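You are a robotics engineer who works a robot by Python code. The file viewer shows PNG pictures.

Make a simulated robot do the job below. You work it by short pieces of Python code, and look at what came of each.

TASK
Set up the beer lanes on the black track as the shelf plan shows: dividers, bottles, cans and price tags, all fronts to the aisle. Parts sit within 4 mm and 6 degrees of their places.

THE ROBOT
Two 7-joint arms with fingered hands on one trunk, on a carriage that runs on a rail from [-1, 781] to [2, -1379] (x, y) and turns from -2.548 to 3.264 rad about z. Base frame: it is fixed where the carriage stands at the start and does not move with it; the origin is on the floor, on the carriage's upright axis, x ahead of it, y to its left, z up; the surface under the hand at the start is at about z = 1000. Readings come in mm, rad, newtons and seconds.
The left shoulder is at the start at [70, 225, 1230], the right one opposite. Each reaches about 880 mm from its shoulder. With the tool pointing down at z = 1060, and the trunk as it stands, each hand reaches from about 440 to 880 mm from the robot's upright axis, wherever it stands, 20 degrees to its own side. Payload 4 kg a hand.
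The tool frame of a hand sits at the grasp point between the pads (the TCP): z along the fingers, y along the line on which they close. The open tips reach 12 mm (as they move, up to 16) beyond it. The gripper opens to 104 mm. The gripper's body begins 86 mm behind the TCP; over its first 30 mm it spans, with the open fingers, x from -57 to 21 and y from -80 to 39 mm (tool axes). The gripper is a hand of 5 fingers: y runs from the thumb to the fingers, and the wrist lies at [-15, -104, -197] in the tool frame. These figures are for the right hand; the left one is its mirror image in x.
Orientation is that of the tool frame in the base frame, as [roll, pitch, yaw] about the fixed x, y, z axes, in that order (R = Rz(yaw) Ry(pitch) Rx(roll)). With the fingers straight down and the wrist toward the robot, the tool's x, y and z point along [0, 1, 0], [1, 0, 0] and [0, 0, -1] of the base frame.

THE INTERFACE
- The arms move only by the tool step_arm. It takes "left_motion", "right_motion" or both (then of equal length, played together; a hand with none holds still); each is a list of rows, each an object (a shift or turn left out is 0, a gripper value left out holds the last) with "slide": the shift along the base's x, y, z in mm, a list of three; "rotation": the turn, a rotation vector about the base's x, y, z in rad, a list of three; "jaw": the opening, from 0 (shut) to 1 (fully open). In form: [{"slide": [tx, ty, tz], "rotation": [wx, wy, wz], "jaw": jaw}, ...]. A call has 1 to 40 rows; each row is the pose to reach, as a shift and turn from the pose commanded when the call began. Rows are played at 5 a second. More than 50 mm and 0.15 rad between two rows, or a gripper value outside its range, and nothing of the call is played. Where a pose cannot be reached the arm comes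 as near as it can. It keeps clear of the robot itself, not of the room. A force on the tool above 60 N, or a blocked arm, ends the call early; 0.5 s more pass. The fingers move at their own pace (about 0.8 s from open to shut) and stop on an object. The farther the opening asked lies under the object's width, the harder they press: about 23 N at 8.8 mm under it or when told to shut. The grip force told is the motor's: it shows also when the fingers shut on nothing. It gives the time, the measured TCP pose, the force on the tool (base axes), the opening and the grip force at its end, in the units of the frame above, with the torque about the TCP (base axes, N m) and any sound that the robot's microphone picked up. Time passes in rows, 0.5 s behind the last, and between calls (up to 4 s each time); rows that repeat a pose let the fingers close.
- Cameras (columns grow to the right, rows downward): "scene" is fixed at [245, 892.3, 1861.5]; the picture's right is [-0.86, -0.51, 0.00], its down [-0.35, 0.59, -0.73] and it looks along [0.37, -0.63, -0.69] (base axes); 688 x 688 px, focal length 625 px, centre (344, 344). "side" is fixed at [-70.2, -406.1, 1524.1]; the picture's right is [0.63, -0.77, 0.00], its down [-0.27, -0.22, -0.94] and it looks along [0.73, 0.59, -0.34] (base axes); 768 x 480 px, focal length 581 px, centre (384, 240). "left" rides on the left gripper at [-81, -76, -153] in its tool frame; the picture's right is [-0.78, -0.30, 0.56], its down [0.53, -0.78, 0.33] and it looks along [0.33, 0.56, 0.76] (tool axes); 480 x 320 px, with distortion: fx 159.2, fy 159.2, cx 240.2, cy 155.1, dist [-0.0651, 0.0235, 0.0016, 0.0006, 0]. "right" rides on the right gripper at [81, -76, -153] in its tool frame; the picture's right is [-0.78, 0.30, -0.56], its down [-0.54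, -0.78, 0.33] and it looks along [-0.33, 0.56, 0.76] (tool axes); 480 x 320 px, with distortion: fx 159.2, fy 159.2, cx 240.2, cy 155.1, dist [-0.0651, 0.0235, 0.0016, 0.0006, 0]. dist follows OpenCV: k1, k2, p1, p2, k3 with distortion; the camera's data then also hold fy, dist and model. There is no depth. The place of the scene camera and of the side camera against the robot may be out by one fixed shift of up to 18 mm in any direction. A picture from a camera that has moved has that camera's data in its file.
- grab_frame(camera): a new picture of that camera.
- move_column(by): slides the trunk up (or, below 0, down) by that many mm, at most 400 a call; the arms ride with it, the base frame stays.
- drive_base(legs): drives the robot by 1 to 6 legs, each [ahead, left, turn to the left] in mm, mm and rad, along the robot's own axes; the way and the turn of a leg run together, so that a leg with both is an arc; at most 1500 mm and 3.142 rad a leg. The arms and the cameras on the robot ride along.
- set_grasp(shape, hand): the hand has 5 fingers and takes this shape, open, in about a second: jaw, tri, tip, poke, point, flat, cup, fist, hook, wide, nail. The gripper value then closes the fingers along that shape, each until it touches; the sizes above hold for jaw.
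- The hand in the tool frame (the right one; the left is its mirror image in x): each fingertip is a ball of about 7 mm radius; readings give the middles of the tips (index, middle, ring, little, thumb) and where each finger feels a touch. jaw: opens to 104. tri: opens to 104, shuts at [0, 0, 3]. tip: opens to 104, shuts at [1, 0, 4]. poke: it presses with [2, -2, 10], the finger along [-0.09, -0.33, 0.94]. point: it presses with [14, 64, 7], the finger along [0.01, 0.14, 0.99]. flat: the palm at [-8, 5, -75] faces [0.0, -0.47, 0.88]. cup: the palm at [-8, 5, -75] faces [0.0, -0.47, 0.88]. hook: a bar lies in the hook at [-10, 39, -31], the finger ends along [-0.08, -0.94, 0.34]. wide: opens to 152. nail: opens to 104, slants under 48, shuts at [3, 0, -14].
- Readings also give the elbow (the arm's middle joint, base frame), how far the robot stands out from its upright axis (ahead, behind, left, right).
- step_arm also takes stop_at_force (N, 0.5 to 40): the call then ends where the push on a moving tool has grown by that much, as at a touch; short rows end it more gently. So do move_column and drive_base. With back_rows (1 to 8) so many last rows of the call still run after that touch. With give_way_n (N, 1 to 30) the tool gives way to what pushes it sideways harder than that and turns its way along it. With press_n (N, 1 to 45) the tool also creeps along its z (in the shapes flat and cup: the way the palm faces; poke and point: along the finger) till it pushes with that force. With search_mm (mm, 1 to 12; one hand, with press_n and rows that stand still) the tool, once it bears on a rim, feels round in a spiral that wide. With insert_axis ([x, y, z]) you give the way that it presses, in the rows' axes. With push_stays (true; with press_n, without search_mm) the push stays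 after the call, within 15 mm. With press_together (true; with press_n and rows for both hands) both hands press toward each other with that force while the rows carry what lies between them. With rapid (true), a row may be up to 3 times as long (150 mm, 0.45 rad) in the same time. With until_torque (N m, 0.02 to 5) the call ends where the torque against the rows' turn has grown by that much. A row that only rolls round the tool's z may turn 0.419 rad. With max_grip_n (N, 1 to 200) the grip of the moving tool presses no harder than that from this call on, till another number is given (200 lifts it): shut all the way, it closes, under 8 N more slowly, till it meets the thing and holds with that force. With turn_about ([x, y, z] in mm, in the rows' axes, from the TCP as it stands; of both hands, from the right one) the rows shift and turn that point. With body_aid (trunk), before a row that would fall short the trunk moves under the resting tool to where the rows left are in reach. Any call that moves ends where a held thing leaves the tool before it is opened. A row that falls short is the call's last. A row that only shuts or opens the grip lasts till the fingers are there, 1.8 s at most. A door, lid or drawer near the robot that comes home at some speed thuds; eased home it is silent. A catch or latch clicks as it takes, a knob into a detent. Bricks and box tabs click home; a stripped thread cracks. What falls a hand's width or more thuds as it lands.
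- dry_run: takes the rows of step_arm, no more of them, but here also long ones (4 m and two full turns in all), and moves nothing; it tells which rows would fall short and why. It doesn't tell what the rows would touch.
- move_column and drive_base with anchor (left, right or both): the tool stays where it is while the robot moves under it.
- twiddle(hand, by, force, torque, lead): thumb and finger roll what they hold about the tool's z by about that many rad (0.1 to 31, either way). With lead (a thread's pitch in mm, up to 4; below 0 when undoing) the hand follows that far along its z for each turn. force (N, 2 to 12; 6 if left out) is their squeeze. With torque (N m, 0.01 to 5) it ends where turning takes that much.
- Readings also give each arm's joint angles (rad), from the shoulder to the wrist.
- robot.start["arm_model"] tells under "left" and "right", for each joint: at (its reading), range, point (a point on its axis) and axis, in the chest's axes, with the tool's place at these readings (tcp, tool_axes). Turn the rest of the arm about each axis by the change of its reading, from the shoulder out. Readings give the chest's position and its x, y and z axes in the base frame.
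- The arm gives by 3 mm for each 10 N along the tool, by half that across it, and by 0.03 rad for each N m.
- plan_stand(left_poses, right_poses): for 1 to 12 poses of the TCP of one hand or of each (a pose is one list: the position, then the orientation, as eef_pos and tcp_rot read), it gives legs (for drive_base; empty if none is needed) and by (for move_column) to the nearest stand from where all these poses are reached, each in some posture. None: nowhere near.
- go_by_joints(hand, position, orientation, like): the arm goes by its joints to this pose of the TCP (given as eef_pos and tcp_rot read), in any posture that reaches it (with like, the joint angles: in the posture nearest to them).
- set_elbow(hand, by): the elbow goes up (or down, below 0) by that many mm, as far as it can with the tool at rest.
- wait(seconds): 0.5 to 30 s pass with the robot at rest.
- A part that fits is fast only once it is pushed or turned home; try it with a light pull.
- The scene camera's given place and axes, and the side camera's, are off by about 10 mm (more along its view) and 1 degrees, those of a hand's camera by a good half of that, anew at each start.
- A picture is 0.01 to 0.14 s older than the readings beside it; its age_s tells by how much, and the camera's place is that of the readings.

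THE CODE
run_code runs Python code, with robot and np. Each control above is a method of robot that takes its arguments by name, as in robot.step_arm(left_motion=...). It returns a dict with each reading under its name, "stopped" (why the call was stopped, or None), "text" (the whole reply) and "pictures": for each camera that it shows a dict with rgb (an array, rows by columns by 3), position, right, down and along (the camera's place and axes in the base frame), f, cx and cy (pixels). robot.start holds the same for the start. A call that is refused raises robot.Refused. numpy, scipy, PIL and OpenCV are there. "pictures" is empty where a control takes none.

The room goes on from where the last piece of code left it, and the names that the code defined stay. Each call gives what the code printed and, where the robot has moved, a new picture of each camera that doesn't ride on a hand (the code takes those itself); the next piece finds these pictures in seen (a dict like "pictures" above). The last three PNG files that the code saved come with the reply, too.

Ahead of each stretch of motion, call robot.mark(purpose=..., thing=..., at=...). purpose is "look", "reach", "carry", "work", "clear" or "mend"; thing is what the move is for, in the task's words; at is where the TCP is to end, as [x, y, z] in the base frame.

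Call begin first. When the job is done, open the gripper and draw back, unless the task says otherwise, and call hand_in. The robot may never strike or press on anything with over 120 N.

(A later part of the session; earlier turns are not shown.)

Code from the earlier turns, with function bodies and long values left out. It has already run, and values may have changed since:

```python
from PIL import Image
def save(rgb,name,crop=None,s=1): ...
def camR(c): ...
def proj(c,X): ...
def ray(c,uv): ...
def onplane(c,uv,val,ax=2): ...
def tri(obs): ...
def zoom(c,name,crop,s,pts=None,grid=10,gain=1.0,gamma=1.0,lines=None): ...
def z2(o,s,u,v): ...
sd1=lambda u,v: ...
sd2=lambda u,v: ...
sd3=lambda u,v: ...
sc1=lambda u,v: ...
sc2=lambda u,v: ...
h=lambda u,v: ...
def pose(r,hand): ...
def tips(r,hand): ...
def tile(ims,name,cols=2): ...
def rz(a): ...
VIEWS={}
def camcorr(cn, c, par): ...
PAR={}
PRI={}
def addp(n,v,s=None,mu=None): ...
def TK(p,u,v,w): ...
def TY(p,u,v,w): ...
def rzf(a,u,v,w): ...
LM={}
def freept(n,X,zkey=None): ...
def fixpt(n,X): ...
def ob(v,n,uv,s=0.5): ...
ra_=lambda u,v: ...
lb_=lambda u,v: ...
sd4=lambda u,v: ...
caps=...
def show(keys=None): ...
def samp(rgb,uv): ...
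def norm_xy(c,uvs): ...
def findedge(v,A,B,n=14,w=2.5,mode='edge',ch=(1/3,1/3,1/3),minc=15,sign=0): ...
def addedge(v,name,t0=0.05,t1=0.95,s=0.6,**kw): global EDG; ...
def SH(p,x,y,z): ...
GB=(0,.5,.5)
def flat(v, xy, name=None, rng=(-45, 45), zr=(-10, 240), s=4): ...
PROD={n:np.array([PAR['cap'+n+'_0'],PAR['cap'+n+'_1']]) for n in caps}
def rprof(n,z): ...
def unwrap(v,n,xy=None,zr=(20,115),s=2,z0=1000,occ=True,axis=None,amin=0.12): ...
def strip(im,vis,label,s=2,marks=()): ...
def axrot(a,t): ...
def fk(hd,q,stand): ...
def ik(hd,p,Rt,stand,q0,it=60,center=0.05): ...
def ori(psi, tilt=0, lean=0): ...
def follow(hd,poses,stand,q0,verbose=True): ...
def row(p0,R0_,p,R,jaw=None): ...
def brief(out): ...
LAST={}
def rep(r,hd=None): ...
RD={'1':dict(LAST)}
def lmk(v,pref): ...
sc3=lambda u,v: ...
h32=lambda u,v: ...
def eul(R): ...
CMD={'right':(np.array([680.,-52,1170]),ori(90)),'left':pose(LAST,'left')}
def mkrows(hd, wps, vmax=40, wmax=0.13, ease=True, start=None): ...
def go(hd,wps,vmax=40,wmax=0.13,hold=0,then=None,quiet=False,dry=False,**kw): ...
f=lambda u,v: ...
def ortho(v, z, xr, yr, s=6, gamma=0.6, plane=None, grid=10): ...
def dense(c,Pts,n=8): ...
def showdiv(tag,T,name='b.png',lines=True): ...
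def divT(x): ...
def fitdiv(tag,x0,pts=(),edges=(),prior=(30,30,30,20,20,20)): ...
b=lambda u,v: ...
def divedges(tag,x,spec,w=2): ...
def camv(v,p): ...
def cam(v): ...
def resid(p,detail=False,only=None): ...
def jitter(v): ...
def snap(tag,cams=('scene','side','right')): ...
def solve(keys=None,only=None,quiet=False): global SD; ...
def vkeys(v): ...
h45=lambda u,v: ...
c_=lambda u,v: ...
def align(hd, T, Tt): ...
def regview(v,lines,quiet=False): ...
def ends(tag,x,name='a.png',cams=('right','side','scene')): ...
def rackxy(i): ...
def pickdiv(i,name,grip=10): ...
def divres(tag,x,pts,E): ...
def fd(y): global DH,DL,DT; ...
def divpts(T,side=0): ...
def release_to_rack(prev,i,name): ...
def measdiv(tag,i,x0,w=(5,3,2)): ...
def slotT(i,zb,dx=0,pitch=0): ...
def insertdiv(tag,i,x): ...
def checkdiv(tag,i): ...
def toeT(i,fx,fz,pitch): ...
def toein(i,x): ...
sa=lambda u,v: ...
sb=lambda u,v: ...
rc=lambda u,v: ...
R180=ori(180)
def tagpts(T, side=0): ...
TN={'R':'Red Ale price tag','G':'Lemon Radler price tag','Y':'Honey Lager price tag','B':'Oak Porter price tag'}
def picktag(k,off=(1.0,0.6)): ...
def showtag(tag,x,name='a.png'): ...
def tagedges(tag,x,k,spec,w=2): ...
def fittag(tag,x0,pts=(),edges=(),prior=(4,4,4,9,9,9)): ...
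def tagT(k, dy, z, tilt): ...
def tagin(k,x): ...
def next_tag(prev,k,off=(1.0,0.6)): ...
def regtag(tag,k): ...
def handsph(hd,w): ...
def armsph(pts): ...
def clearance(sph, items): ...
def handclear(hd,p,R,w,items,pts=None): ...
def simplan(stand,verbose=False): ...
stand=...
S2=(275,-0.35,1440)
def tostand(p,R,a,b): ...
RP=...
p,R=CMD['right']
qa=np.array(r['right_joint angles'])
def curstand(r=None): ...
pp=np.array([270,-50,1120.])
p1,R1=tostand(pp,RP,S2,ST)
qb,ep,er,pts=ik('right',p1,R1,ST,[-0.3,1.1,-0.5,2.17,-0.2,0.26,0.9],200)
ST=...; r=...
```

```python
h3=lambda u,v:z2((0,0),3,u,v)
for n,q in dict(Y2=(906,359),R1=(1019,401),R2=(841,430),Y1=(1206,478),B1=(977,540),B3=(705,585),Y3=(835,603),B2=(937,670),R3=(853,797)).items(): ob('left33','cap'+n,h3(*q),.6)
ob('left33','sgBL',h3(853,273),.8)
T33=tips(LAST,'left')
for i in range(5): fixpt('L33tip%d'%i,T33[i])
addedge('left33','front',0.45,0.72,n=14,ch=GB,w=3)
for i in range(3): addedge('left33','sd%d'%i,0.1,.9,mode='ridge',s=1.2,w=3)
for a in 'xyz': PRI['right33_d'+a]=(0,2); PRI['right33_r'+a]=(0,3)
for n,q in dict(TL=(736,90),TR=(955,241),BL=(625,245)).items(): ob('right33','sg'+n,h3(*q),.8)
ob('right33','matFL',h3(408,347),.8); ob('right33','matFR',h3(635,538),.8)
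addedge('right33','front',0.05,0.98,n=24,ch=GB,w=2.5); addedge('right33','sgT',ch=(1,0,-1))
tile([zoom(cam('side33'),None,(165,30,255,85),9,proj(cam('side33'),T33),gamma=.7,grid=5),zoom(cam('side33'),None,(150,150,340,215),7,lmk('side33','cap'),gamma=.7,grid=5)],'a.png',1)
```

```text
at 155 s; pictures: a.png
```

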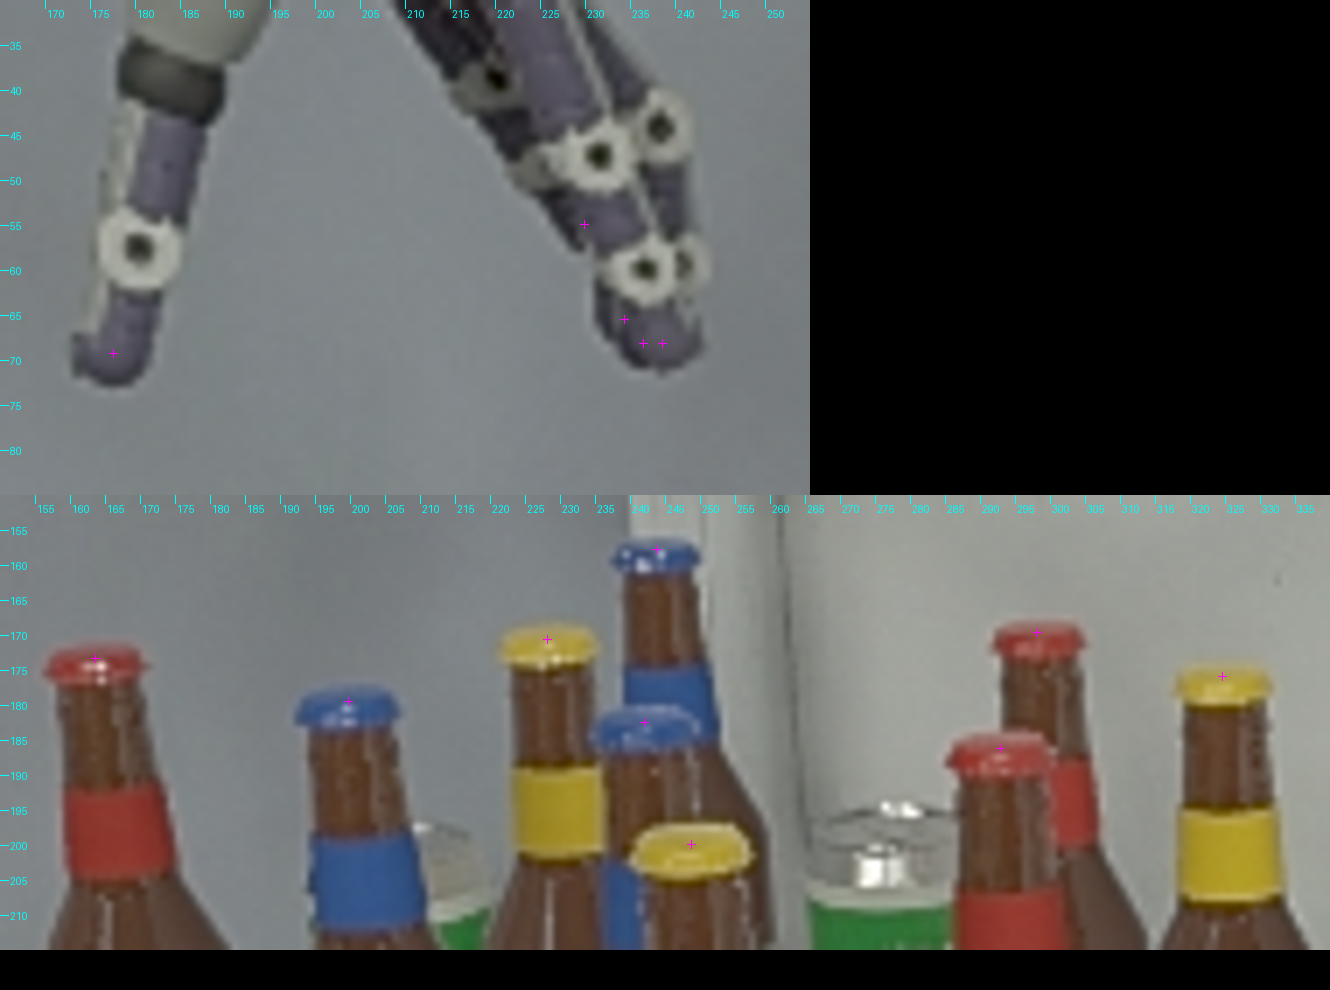

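```python
ob('side33','capB2',(199.7,179.5),.6)
keys=[k for k in PAR if k.startswith(('left_','cap'))]+vkeys('left33')+vkeys('left0')+vkeys('right33')
solve(keys,only=['left0','left33','right33','side0','scene0','side33','right1','right2']); show(keys)
for n in caps: PROD[n]=np.array([PAR['cap'+n+'_0'],PAR['cap'+n+'_1']])
print('C1',tri([(cam('side0'),sd3(437,585)),(cam('scene0'),sc2(1208,675)),(cam('left33'),h3(1139,653))]))
print('C2',tri([(cam('side0'),sd3(882,345)),(cam('scene0'),sc2(407,540)),(cam('left33'),h3(805,525))]))
print('C3',tri([(cam('scene0'),sc2(412,955)),(cam('left33'),h3(805,682)),(cam('right1'),h32(212,103))]))
robot.mark(purpose='reach',thing='first Oak Porter bottle',at=[614,506,1216])
r=robot.set_grasp(shape='tri',hand='left'); LAST.update(r)
s=PROD['B1']
r=go('left',[((s[0],s[1]+10,1330),ori(3),0.42),((s[0],s[1],1262),ori(5),None,25)])
print(r['left_fingertips'])
snap('34',('scene','side','left'))
T=tips(LAST,'left')[[0,1,4]]
tile([zoom(cam('left34'),None,(180,110,340,270),4.5,np.r_[proj(cam('left34'),T),lmk('left34','cap')],gamma=.7),zoom(cam('side34'),None,(200,130,290,220),8,np.r_[proj(cam('side34'),T)],gamma=.7)],'a.png')
```

```text
cost 149.2 n 1208
left_t0=1.7(1.1), left_w0=-2.6(2.6), left_t1=-7.0(1.3), left_w1=4.3(2.3), left_t2=-1.1(1.1), left_w2=-0.7(1.8), capY1_0=543.2(0.6), capY1_1=396.7(0.6), capR1_0=656.4(0.7), capR1_1=405.5(0.7), capY2_0=753.9(0.9), capY2_1=415.9(0.8), capR2_0=758.3(0.9), capR2_1=499.3(0.8), capB1_0=614.1(0.7), capB1_1=505.7(0.7), capB3_0=762.9(0.8), capB3_1=688.8(0.7), capY3_0=659.7(0.8), capY3_1=610.3(0.7), capR3_0=560.1(0.7), capR3_1=696.4(0.7), capB2_0=576.5(0.6), capB2_1=591.7(0.7), left33_dx=0.7(0.9), left33_dy=-0.4(0.8), left33_dz=0.0(0.8), left33_rx=0.1(1.3), left33_ry=-0.8(1.5), left33_rz=0.1(1.4), left0_dx=-0.6(0.8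), left0_dy=-0.1(0.8), left0_dz=0.1(0.8), left0_rx=-0.2(1.3), left0_ry=0.5(1.4), left0_rz=-0.1(1.4), right33_dx=-0.5(1.3), right33_dy=0.7(1.5), right33_dz=-1.1(1.4), right33_rx=0.7(1.6), right33_ry=1.5(2.0), right33_rz=-1.5(2.2)
C1 (array([ 504.8,  494.3, 1144.7]), [array([-0.2, -0.1]), array([-0.4,  0.4]), array([ 0.3, -0.3])])
C2 (array([ 770. ,  591.5, 1144.8]), [array([-0.9,  0.2]), array([0.2, 0.6]), array([-0.3, -0.9])])
C3 (array([ 658.1,  701.1, 1143.5]), [array([0.3, 0.2]), array([0.4, 0.4]), array([ 0.8, -0.2])])
t=158.3 stopped=None
 left p=[ 613.4  508.9 1259.9] yaw/rx/ry=[ 4.8 -0.1 -0.3] F=[-0.2, -0.2, -0.4] T=[-0.02, -0.04, -0.02] w=42.9 g=0.0 q=[ 0.91  1.46 -0.79  2.08  1.01 -1.37  1.04]
 left joints allow a turn about the tool's z of: [3.665, -2.094]
[[-8.8, 28.0, 3.8], [8.4, 27.7, 4.2], [25.3, -6.7, -54.8], [37.1, -7.9, -61.1], [-0.8, -29.2, 2.8]]
at 158 s; pictures: scene, side, a.png
```

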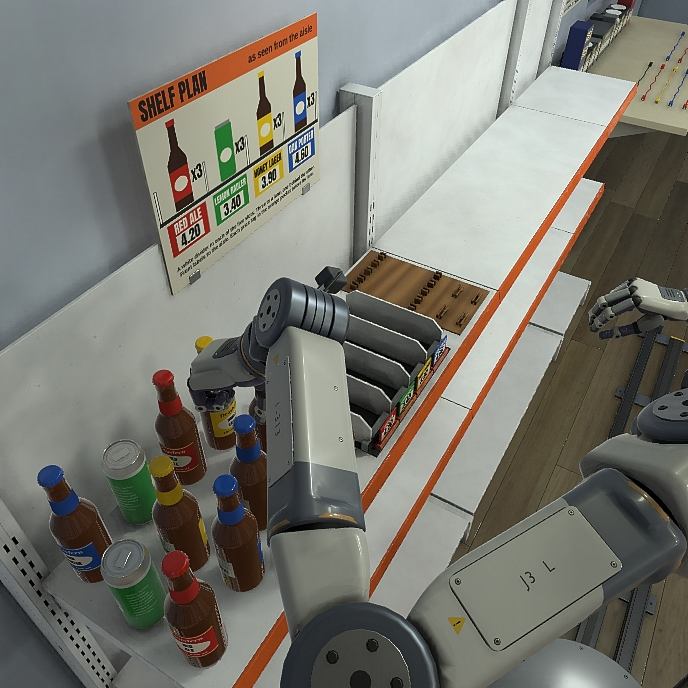

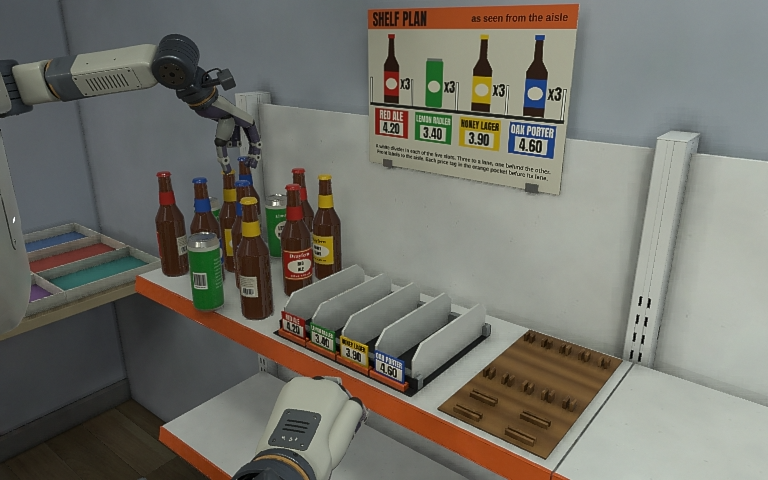

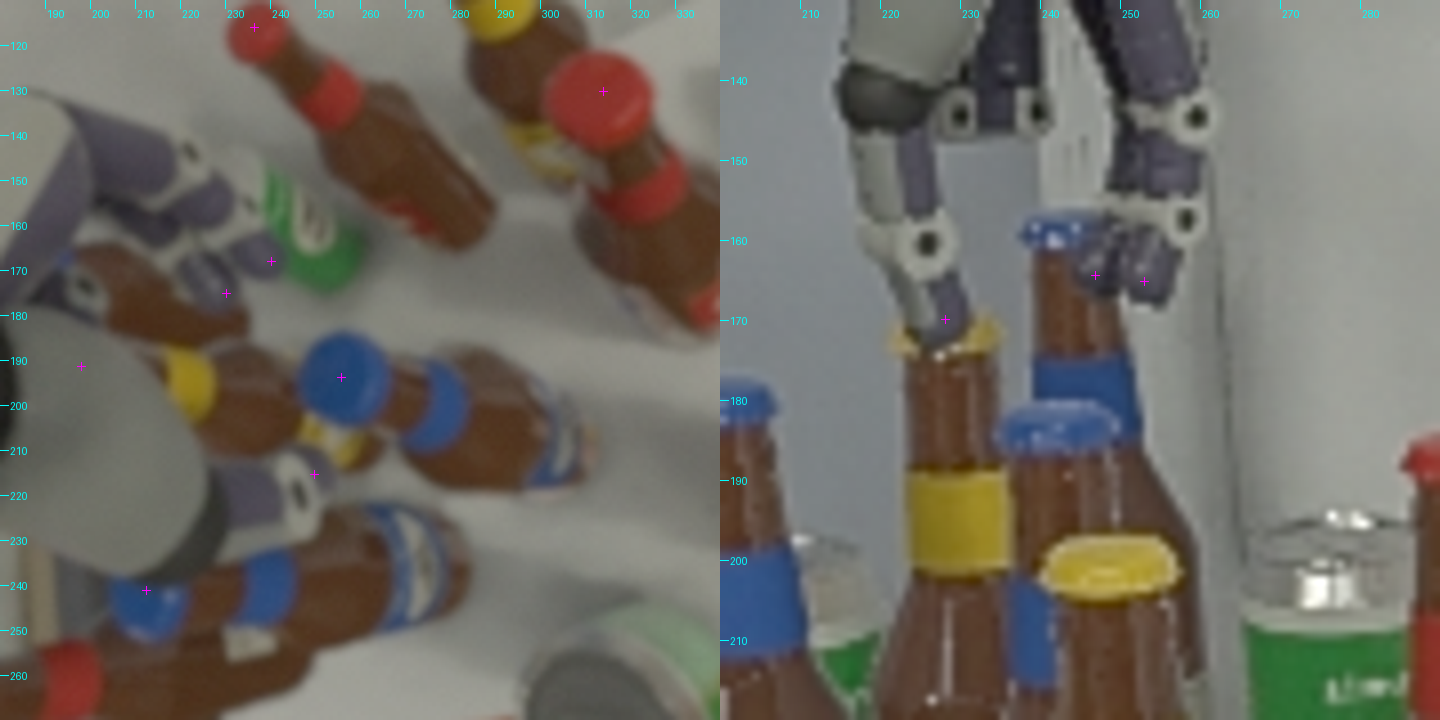

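```python
T34=tips(LAST,'left')
tile([zoom(cam('left34'),None,(205,150,275,230),9,proj(cam('left34'),T34),gamma=.6,grid=5),zoom(cam('left33'),None,(195,130,265,180),9,proj(cam('left33'),T33),gamma=.6,grid=5),
zoom(cam('left33'),None,(220,215,290,265),9,proj(cam('left33'),T33),gamma=.6,grid=5),zoom(cam('right33'),None,(205,150,275,220),9,proj(cam('right33'),tips(RD['33'],'right')),gamma=.6,grid=5)],'a.png')
```

```text
at 158 s; pictures: a.png
```

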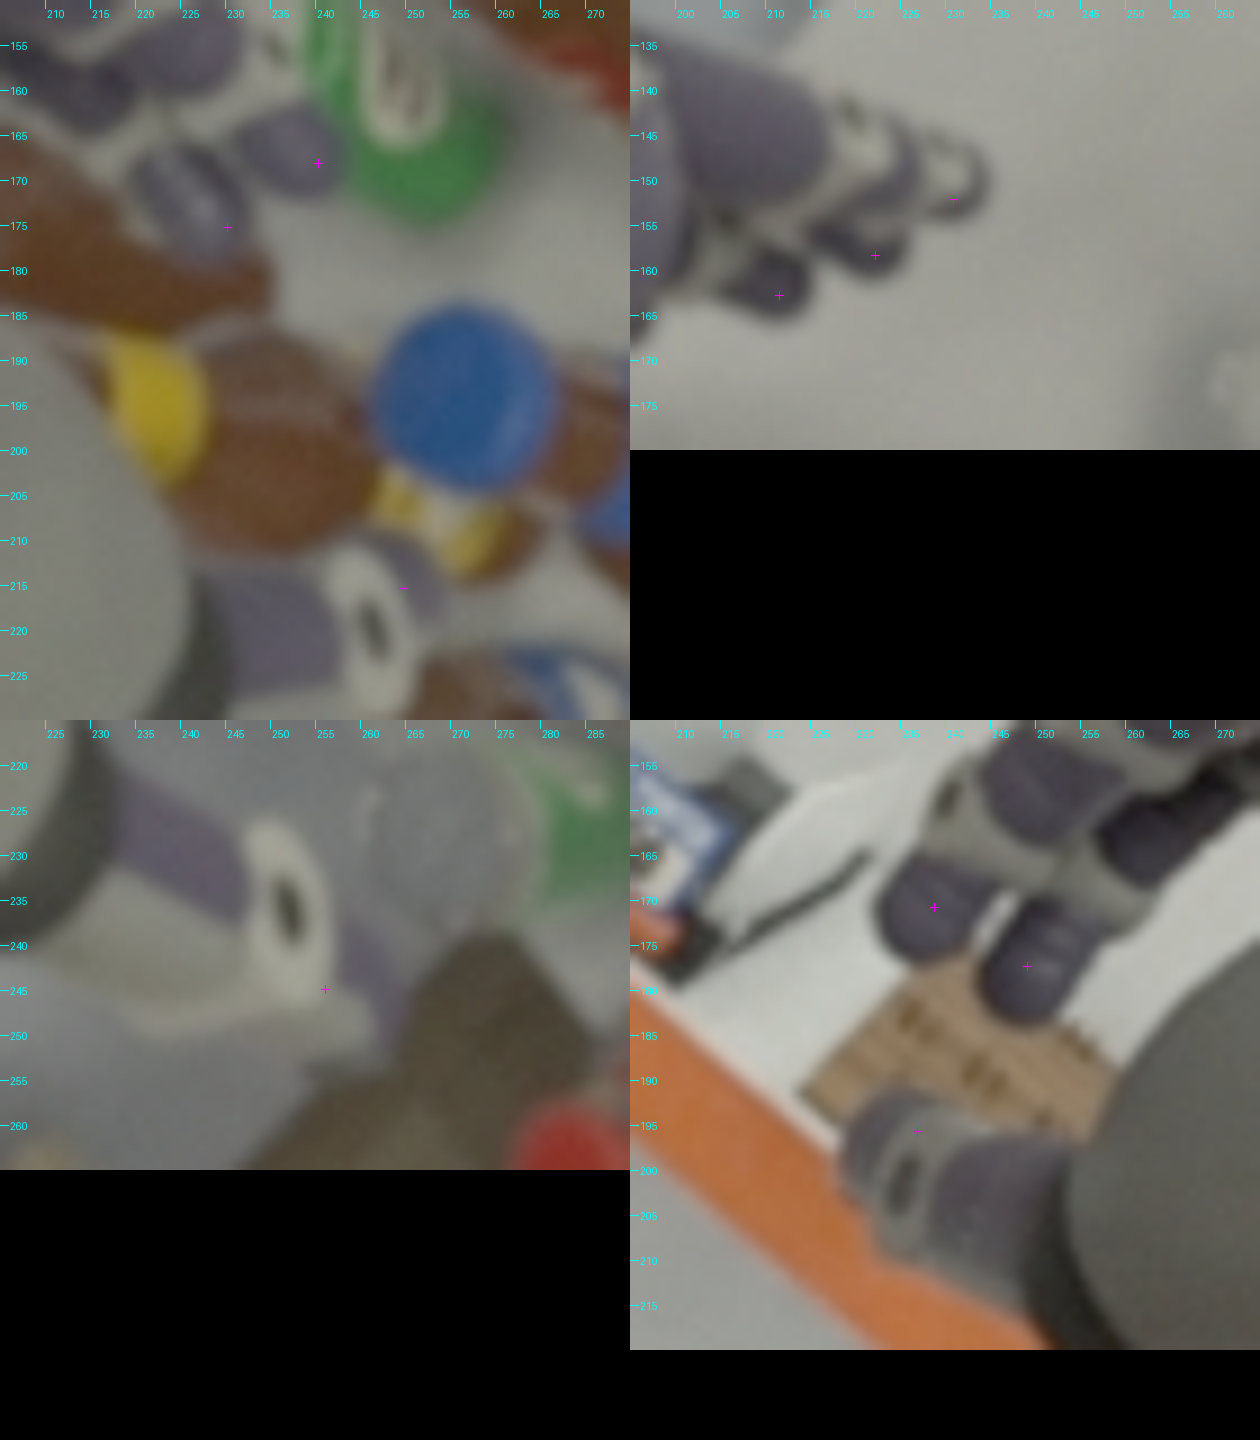

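```python
VIEWS['left34n']=VIEWS['left34'];VIEWS['left33n']=VIEWS['left33']
for i in range(5): fixpt('L34tip%d'%i,T34[i])
ob('left34n','L34tip0',(238.3,166.8),.6);ob('left34n','L34tip1',(228,175),.7)
for i,q in enumerate([(230.3,150.2),(221.5,156.5),(211,161)]): ob('left33n','L33tip%d'%i,q,.7)
from scipy import ndimage as ndi
def capblob(v,n,X=None):
    c=cam(v); X=np.r_[PROD[n],1224] if X is None else X; u=proj(c,X)[0]; rad=14.5*c['f']/np.linalg.norm(X-c['position'])
    a=c['rgb'].astype(float); s=a/(a.sum(-1,keepdims=True)+30)
    f={'B':s[...,2]-s[...,0],'R':s[...,0]-s[...,1],'Y':s[...,1]-s[...,2]}[n[0]]
    V,U=np.mgrid[:a.shape[0],:a.shape[1]]+.5; m=np.hypot(U-u[0],V-u[1])<rad*1.6+2
    core=np.hypot(U-u[0],V-u[1])<rad*.5; top=np.median(f[core])
    lab,k=ndi.label(m&(f>top*{'B':.3,'R':.78,'Y':.62}[n[0]])); l=np.bincount(lab[core]).argmax()
    b=ndi.binary_fill_holes(lab==l); return np.array([U[b].mean(),V[b].mean()]),u,b.sum()/(np.pi*rad*rad)
addp('zb',1223.5,1.5)
for n in caps: LM['blob'+n]=lambda p,n=n:np.array([p['cap'+n+'_0'],p['cap'+n+'_1'],p['zb']])
for n in ['B1','R1','R2','Y1','Y2']:
    uv,u,ar=capblob('left34',n); print(n,uv,u,round(ar,2)); ob('left34','blob'+n,uv,.5)
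addedge('left34','front',0.45,0.68,n=14,ch=GB,w=3)
for a in 'xyz': PRI['left34_d'+a]=(0,1.2)
keys=[k for k in PAR if k.startswith('left_')]+vkeys('left33')+vkeys('left0')+vkeys('left34')+['zb']
solve(keys,only=['left0','left33','left34','left33n','left34n']); show(keys)
print(np.array(LAST['left_eef_pos'])+[PAR['left34_d'+a] for a in 'xyz'],CMD['left'][0])
```

```text
B1 [256.7 194.3] [256.8 194.1] 0.91
R1 [313.4 132.8] [314.5 131.2] 0.96
R2 [237.7 117.7] [237.2 116.8] 0.53
Y1 [383.3 225.2] [385.5 223.3] 2.35
Y2 [279.4  91.8] [279.   89.9] 0.93
cost 59.4 n 492
left_t0=2.7(0.6), left_w0=-0.9(2.1), left_t1=-6.3(0.7), left_w1=3.5(1.9), left_t2=-1.4(0.9), left_w2=0.3(1.5), left33_dx=1.9(1.0), left33_dy=-0.4(0.7), left33_dz=0.3(0.7), left33_rx=-0.0(1.3), left33_ry=-1.8(1.7), left33_rz=-0.3(1.3), left0_dx=0.3(0.7), left0_dy=0.1(0.6), left0_dz=0.6(0.8), left0_rx=0.2(1.3), left0_ry=-0.6(1.4), left0_rz=-0.3(1.3), left34_dx=1.3(0.7), left34_dy=-0.7(0.7), left34_dz=1.6(1.3), left34_rx=-0.3(1.5), left34_ry=0.5(1.4), left34_rz=-0.0(1.4), zb=1222.2(1.4)
[ 614.7  508.2 1261.5] [ 614.1  505.7 1262. ]
at 158 s; pictures: none, as the robot has not moved
```

```python
import inspect
CMD['left']=(np.array([614.7,508.2,1261.5]),CMD['left'][1]) if isinstance(CMD['left'],tuple) else CMD['left']
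print(type(CMD['left']),CMD['left'])
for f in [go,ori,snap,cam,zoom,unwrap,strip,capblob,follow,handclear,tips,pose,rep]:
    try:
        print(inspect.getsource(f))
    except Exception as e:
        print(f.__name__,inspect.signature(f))
```

```text
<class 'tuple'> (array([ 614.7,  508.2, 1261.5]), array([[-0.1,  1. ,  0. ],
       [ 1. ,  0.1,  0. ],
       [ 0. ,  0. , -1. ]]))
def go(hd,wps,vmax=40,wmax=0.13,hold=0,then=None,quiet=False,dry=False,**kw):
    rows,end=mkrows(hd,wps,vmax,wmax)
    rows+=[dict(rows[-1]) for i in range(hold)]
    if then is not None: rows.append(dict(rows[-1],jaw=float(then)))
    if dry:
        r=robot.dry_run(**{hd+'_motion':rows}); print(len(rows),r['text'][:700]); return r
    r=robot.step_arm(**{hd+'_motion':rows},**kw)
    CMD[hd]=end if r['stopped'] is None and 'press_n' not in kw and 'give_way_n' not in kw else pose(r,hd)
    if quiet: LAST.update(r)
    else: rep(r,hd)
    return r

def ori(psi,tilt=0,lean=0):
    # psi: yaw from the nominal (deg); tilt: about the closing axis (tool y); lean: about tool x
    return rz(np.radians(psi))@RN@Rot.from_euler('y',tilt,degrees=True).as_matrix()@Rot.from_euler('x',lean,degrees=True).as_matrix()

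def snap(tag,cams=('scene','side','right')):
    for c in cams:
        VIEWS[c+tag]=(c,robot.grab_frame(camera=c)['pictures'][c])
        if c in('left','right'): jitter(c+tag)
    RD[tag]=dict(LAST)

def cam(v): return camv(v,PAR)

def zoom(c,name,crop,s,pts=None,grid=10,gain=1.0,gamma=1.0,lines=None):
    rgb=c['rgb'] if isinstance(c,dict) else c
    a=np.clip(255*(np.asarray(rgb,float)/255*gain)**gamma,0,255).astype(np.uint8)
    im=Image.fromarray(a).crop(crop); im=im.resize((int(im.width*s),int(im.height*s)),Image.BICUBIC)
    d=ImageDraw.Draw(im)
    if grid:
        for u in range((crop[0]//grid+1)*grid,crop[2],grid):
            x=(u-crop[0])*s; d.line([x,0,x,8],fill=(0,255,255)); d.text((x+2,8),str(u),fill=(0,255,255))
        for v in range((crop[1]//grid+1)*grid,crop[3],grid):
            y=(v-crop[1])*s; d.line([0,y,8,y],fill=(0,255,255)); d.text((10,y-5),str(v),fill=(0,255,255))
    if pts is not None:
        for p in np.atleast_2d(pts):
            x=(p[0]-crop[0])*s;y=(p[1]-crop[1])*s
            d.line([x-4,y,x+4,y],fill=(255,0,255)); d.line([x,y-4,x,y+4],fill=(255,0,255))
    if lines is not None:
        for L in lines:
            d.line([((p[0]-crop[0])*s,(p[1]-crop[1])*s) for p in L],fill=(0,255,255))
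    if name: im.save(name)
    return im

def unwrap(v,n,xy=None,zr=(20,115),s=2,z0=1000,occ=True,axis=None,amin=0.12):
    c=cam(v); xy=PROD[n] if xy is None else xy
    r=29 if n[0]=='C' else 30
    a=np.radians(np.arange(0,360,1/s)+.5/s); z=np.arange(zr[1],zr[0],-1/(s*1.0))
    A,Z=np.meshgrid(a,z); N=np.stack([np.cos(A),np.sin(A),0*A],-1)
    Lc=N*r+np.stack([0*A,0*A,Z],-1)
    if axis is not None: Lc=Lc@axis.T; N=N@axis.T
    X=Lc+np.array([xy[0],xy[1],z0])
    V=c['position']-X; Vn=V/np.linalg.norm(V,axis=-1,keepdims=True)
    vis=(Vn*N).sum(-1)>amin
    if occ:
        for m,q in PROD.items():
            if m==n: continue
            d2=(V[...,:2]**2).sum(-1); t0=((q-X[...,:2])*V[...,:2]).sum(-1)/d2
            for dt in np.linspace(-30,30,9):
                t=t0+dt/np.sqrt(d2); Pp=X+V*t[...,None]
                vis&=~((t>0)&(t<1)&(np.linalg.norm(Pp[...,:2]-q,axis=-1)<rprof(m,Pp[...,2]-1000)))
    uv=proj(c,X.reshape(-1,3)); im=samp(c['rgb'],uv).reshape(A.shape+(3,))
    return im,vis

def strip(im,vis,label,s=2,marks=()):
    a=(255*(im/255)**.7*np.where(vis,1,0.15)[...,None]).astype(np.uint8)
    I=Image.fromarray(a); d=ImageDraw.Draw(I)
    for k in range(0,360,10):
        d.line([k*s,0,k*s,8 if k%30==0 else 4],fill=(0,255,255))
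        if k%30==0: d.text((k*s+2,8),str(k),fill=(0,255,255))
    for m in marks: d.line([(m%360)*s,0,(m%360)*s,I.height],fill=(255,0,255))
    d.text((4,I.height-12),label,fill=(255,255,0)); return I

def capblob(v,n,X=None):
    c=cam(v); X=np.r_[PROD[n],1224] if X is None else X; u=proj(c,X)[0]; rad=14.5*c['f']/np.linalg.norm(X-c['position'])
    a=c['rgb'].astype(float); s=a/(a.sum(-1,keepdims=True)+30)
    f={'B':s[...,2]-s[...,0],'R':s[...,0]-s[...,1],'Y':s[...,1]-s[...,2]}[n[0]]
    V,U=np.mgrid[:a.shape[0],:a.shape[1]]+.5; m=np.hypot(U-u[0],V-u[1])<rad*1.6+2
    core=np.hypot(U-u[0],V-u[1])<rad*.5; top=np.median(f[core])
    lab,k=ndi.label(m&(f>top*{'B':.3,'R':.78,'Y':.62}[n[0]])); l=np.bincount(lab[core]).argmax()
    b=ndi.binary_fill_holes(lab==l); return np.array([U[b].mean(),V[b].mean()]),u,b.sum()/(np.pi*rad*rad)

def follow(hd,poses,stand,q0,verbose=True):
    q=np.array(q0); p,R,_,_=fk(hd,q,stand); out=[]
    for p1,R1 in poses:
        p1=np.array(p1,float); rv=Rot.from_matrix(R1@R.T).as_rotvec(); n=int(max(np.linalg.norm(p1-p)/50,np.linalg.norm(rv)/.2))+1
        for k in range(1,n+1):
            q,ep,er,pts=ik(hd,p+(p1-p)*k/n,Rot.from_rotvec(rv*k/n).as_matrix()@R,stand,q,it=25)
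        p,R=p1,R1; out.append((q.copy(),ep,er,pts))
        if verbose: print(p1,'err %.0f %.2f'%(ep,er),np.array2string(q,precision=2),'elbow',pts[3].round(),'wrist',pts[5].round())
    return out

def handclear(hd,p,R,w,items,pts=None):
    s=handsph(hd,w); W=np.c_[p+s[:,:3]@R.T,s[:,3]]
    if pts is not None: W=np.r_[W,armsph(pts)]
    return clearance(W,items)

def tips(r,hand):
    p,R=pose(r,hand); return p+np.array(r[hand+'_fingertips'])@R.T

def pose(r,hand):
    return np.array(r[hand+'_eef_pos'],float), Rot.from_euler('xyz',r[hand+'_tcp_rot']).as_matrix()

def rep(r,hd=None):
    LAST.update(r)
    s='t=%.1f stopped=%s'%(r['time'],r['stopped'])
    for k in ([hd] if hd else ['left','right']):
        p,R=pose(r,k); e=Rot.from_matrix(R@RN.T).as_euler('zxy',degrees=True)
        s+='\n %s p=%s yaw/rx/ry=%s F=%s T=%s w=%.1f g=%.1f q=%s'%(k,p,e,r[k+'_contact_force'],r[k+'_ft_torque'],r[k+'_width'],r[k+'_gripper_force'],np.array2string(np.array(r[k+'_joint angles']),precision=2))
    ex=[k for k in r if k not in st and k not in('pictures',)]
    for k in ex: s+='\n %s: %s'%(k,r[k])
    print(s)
at 158 s; pictures: none, as the robot has not moved
```

```python
snap('35',('scene','side','left','right'))
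Image.fromarray(cam('scene35')['rgb']).save('a.png')
Image.fromarray(cam('side35')['rgb']).resize((1536,960),Image.BICUBIC).save('b.png')
Image.fromarray(cam('left35')['rgb']).resize((1440,960),Image.BICUBIC).save('c.png')
print(PROD); print(LAST['left_eef_pos'],LAST['left_fingertips'])
```

```text
{'Y1': array([543.2, 396.7]), 'R1': array([656.4, 405.5]), 'Y2': array([753.9, 415.9]), 'R2': array([758.3, 499.3]), 'B1': array([614.1, 505.7]), 'B3': array([762.9, 688.8]), 'Y3': array([659.7, 610.3]), 'R3': array([560.1, 696.4]), 'B2': array([576.5, 591.7]), 'C1': array([504.5, 494.3]), 'C2': array([770.7, 590.3]), 'C3': array([658.2, 701.5])}
[613.4, 508.9, 1259.9] [[-8.8, 28.0, 3.8], [8.4, 27.7, 4.2], [25.3, -6.7, -54.8], [37.1, -7.9, -61.1], [-0.8, -29.2, 2.8]]
at 158 s; pictures: a.png, b.png, c.png
```

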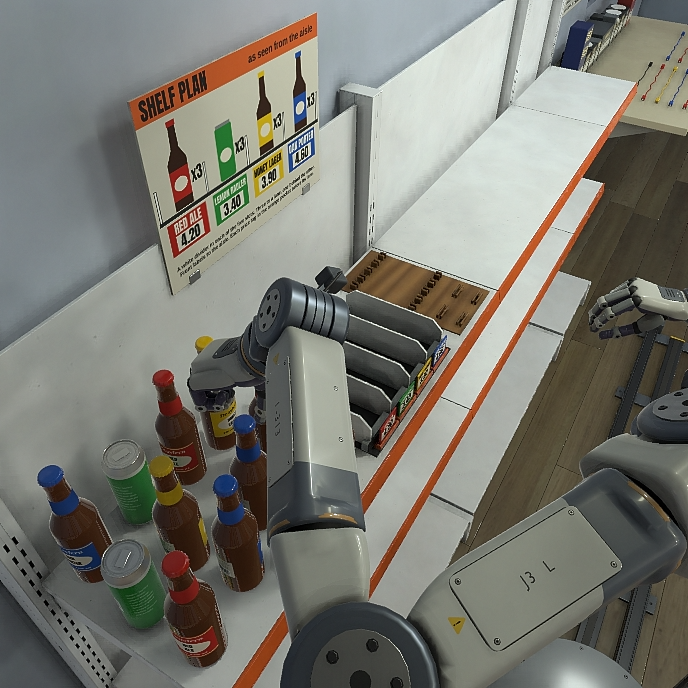

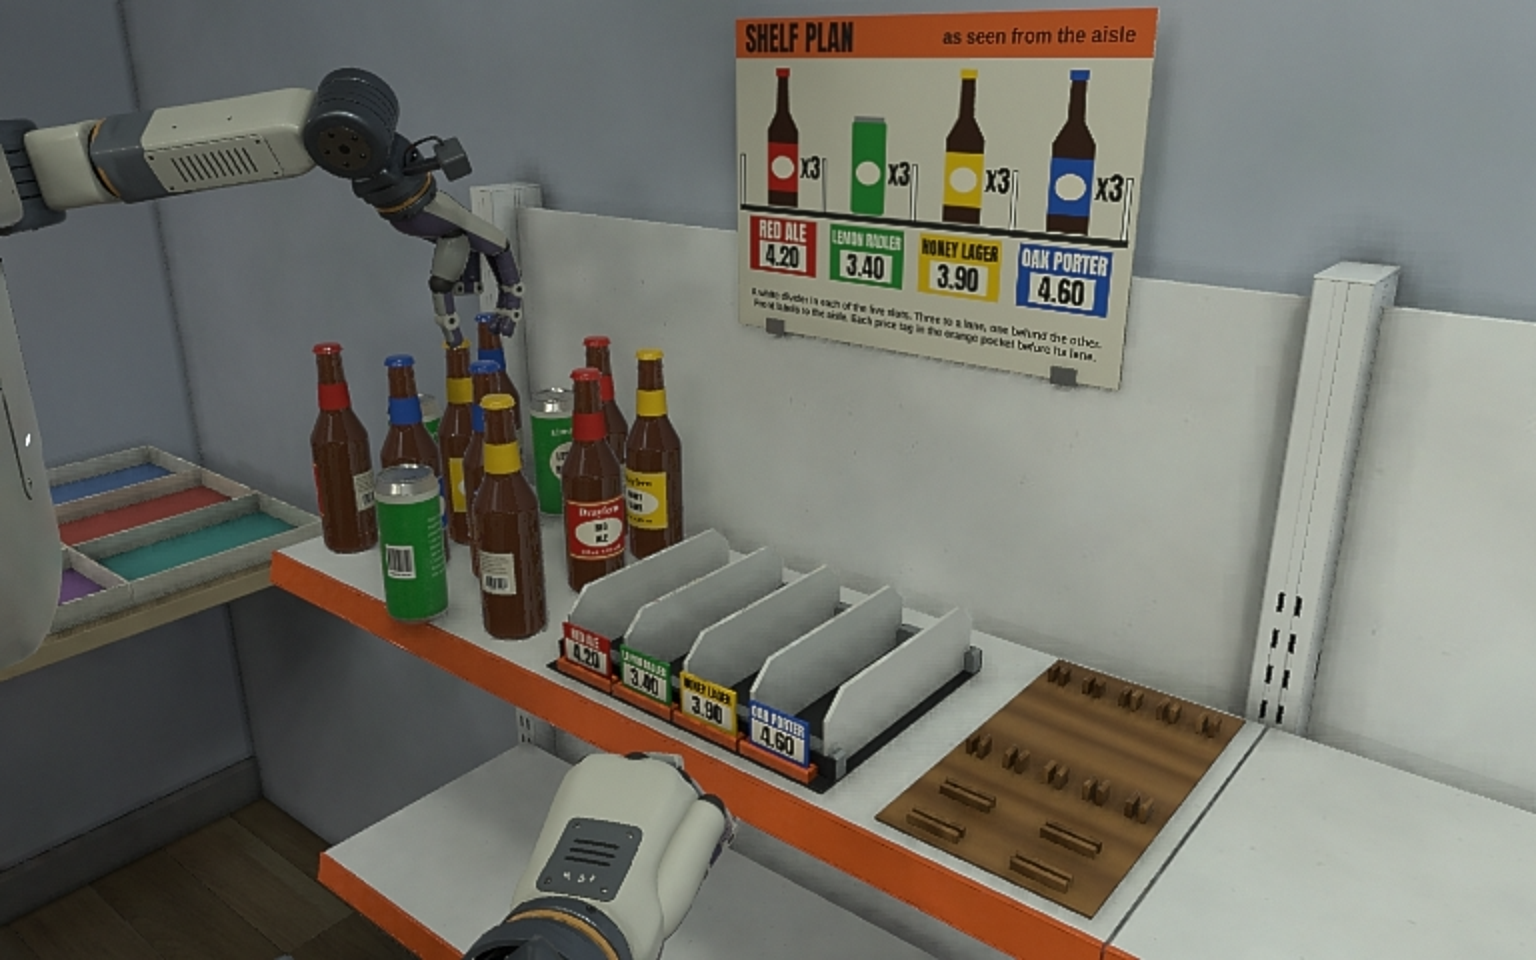

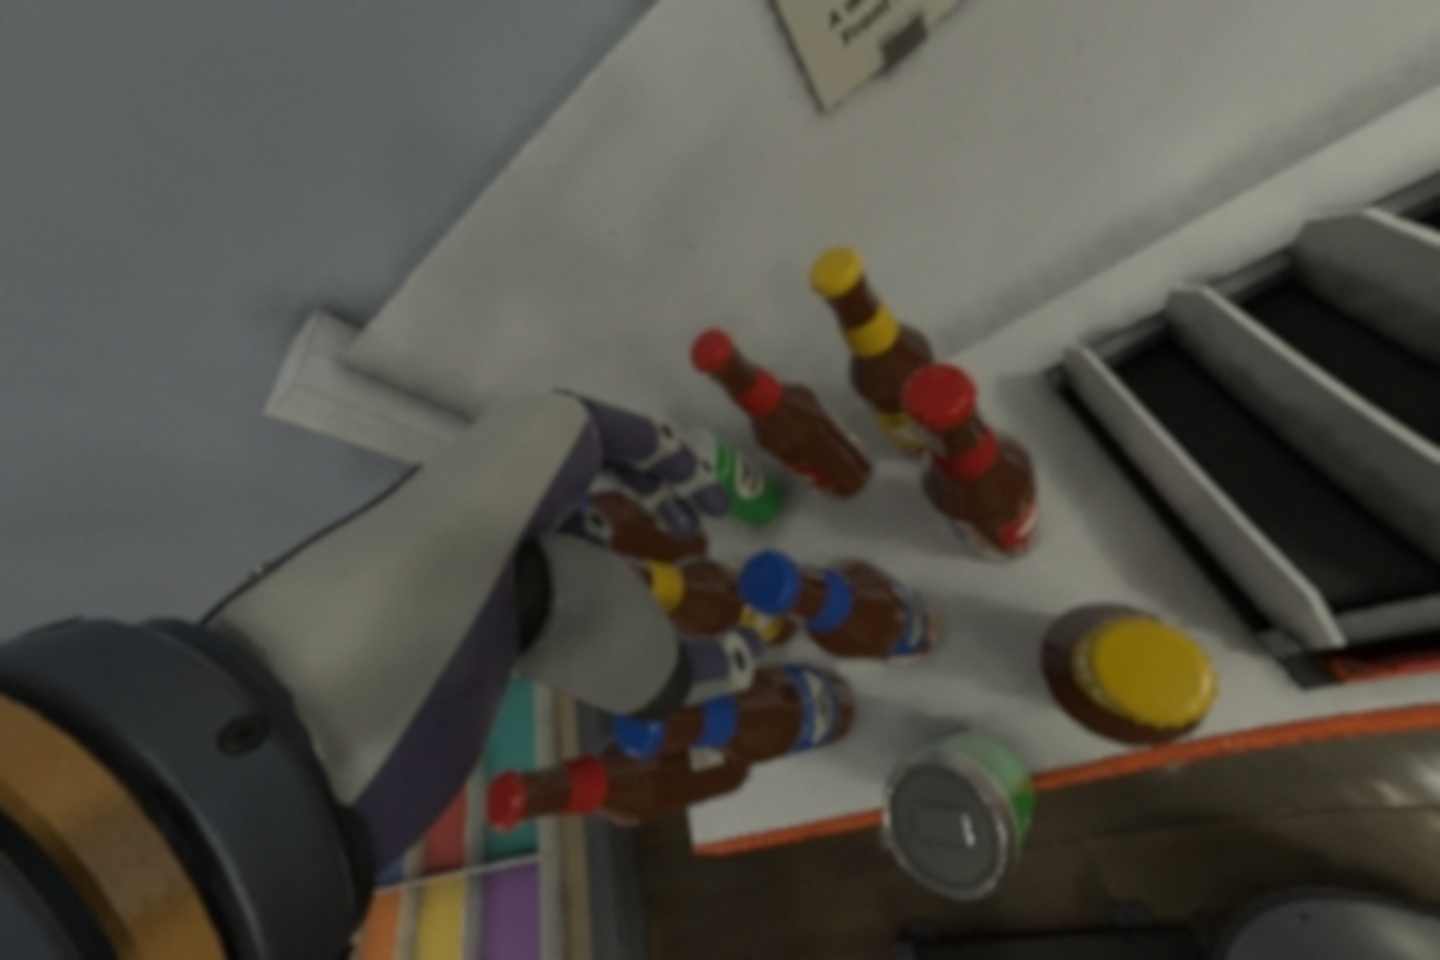

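```python
PROD['C1']=np.array([504.8,494.3]);PROD['C2']=np.array([770.2,591.0]);PROD['C3']=np.array([658.1,701.2])
R=ori(5); p=np.r_[PROD['B1'],1216]-R[:,1]*0.7
robot.mark(purpose='reach',thing='first Oak Porter bottle',at=p.tolist())
r=go('left',[(p,R)],vmax=14,hold=1,stop_at_force=6)
print(tips(r,'left'))
snap('36',('scene','side','left'))
c=cam('side36'); u=proj(c,np.r_[PROD['B1'],1216])[0].astype(int)
i1=zoom(c,None,(u[0]-40,u[1]-50,u[0]+40,u[1]+30),8,gamma=.7)
c=cam('scene36'); u=proj(c,np.r_[PROD['B1'],1216])[0].astype(int)
i2=zoom(c,None,(u[0]-40,u[1]-50,u[0]+40,u[1]+30),8,gamma=.7)
c=cam('left36'); u=proj(c,np.r_[PROD['B1'],1216])[0].astype(int)
i3=zoom(c,None,(u[0]-40,u[1]-40,u[0]+40,u[1]+40),8,gamma=.7)
tile([i1,i2,i3],'a.png',3)
```

```text
t=160.6 stopped=None
 left p=[ 613.   506.5 1215.5] yaw/rx/ry=[ 4.8 -0.2 -0.3] F=[-0.6, -0.3, 0.6] T=[-0.04, -0.02, 0.01] w=42.4 g=0.1 q=[ 0.82  1.46 -0.84  2.08  0.92 -1.27  1.11]
 left joints allow a turn about the tool's z of: [3.665, -2.094]
[[ 641.7  500.  1211.9]
 [ 639.9  517.2 1211.4]
 [ 603.9  531.3 1270.2]
 [ 601.7  543.  1276.4]
 [ 584.   503.3 1212.5]]
at 161 s; pictures: scene, side, a.png
```

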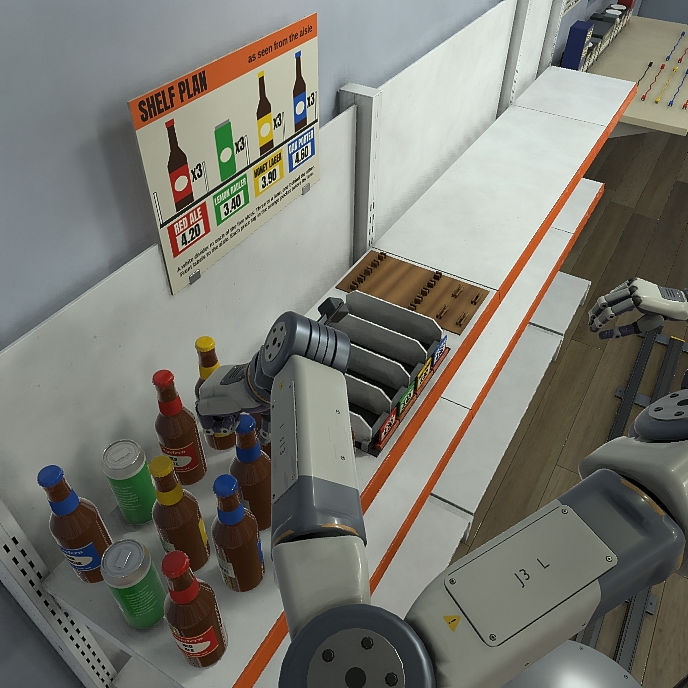

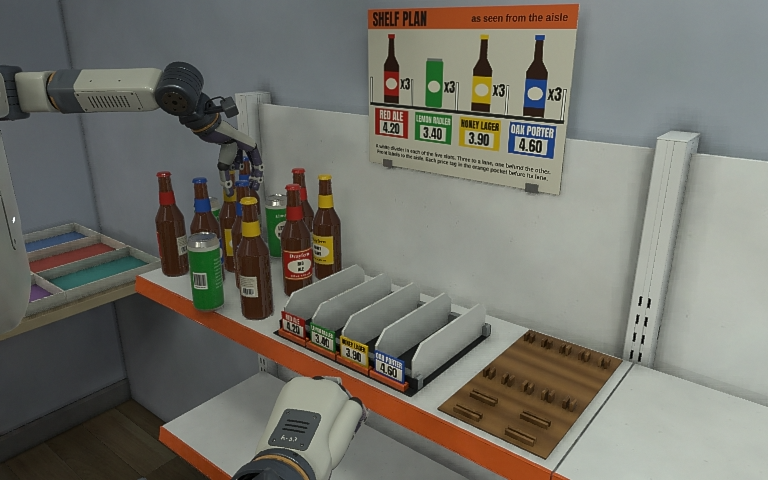

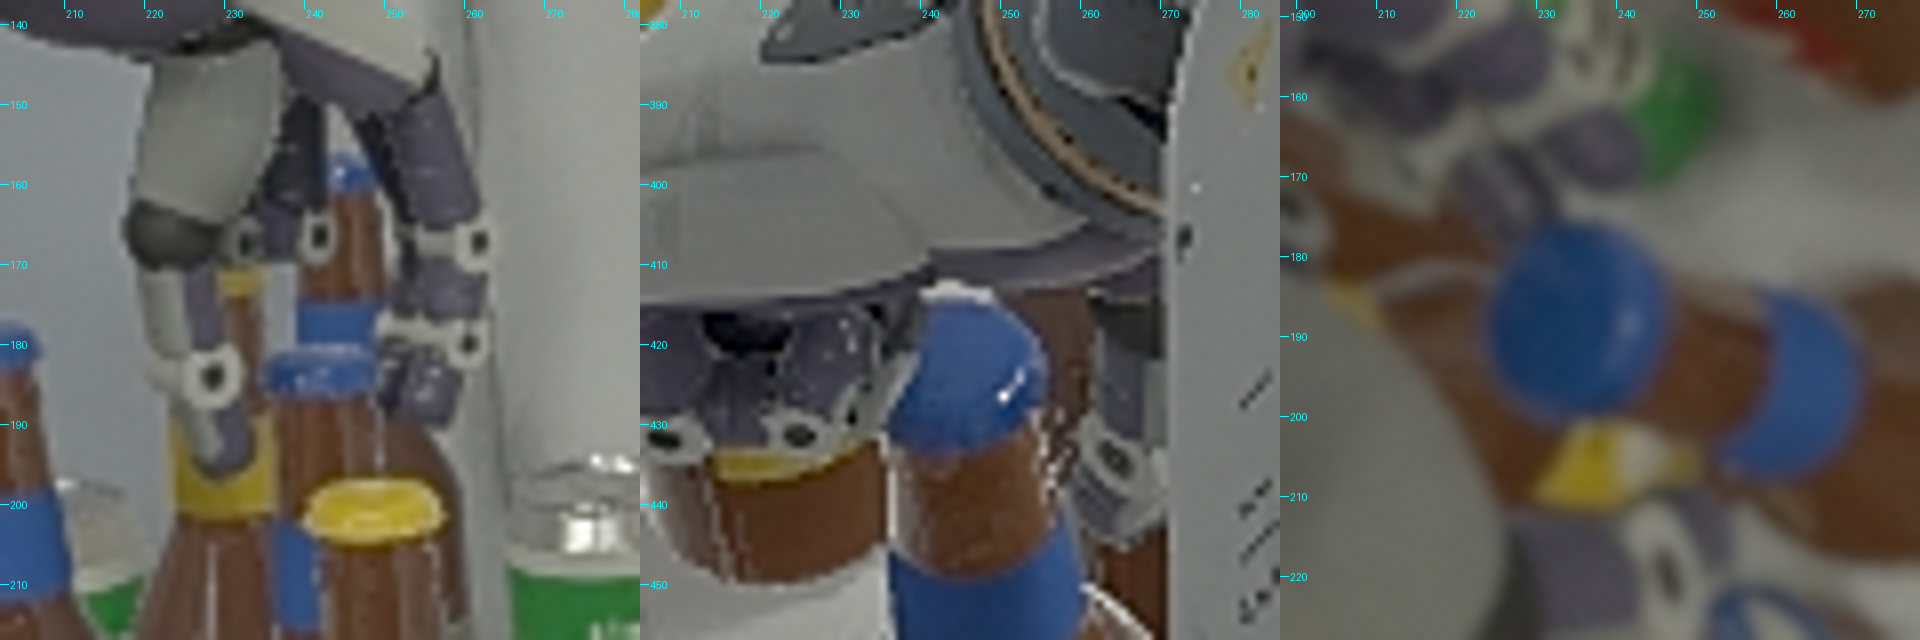

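```python
p,R=CMD['left']
r=go('left',[(p,R,0.0)],hold=1,max_grip_n=20)
print(np.array(r['left_fingertips']),[ (k,r[k]) for k in r if 'touch' in k and 'left' in k])
snap('37',('scene','side','left'))
def three(tag,X,name='a.png'):
    ims=[]
    for k in('side','scene','left'):
        c=cam(k+tag); u=proj(c,X)[0].astype(int); ims.append(zoom(c,None,(u[0]-40,u[1]-45,u[0]+40,u[1]+35),8,gamma=.7))
    tile(ims,name,3)
three('37',np.r_[PROD['B1'],1216])
```

```text
t=162.3 stopped=None
 left p=[ 612.   506.6 1215.6] yaw/rx/ry=[ 4.8 -0.1 -0.3] F=[0.4, 0.0, 0.6] T=[0.0, -0.01, 0.02] w=20.0 g=15.3 q=[ 0.82  1.46 -0.84  2.08  0.92 -1.27  1.11]
 left_mean force: [-0.15, 0.06, 0.03]
 left_touch: [[-7.0, 13.6, 4.1], [6.9, 13.6, 3.3], None, None, [-0.2, -10.4, 2.7]]
 right_mean force: [-0.04, -0.09, -0.16]
 left joints allow a turn about the tool's z of: [3.665, -2.094]
[[ -8.4  17.8   4. ]
 [  8.9  16.6   3.2]
 [ 25.5  -6.6 -60.8]
 [ 36.3  -6.8 -65.5]
 [ -0.5 -15.2   2.5]] [('left_touch', [[-7.0, 13.6, 4.1], [6.9, 13.6, 3.3], None, None, [-0.2, -10.4, 2.7]])]
at 162 s; pictures: scene, side, a.png
```

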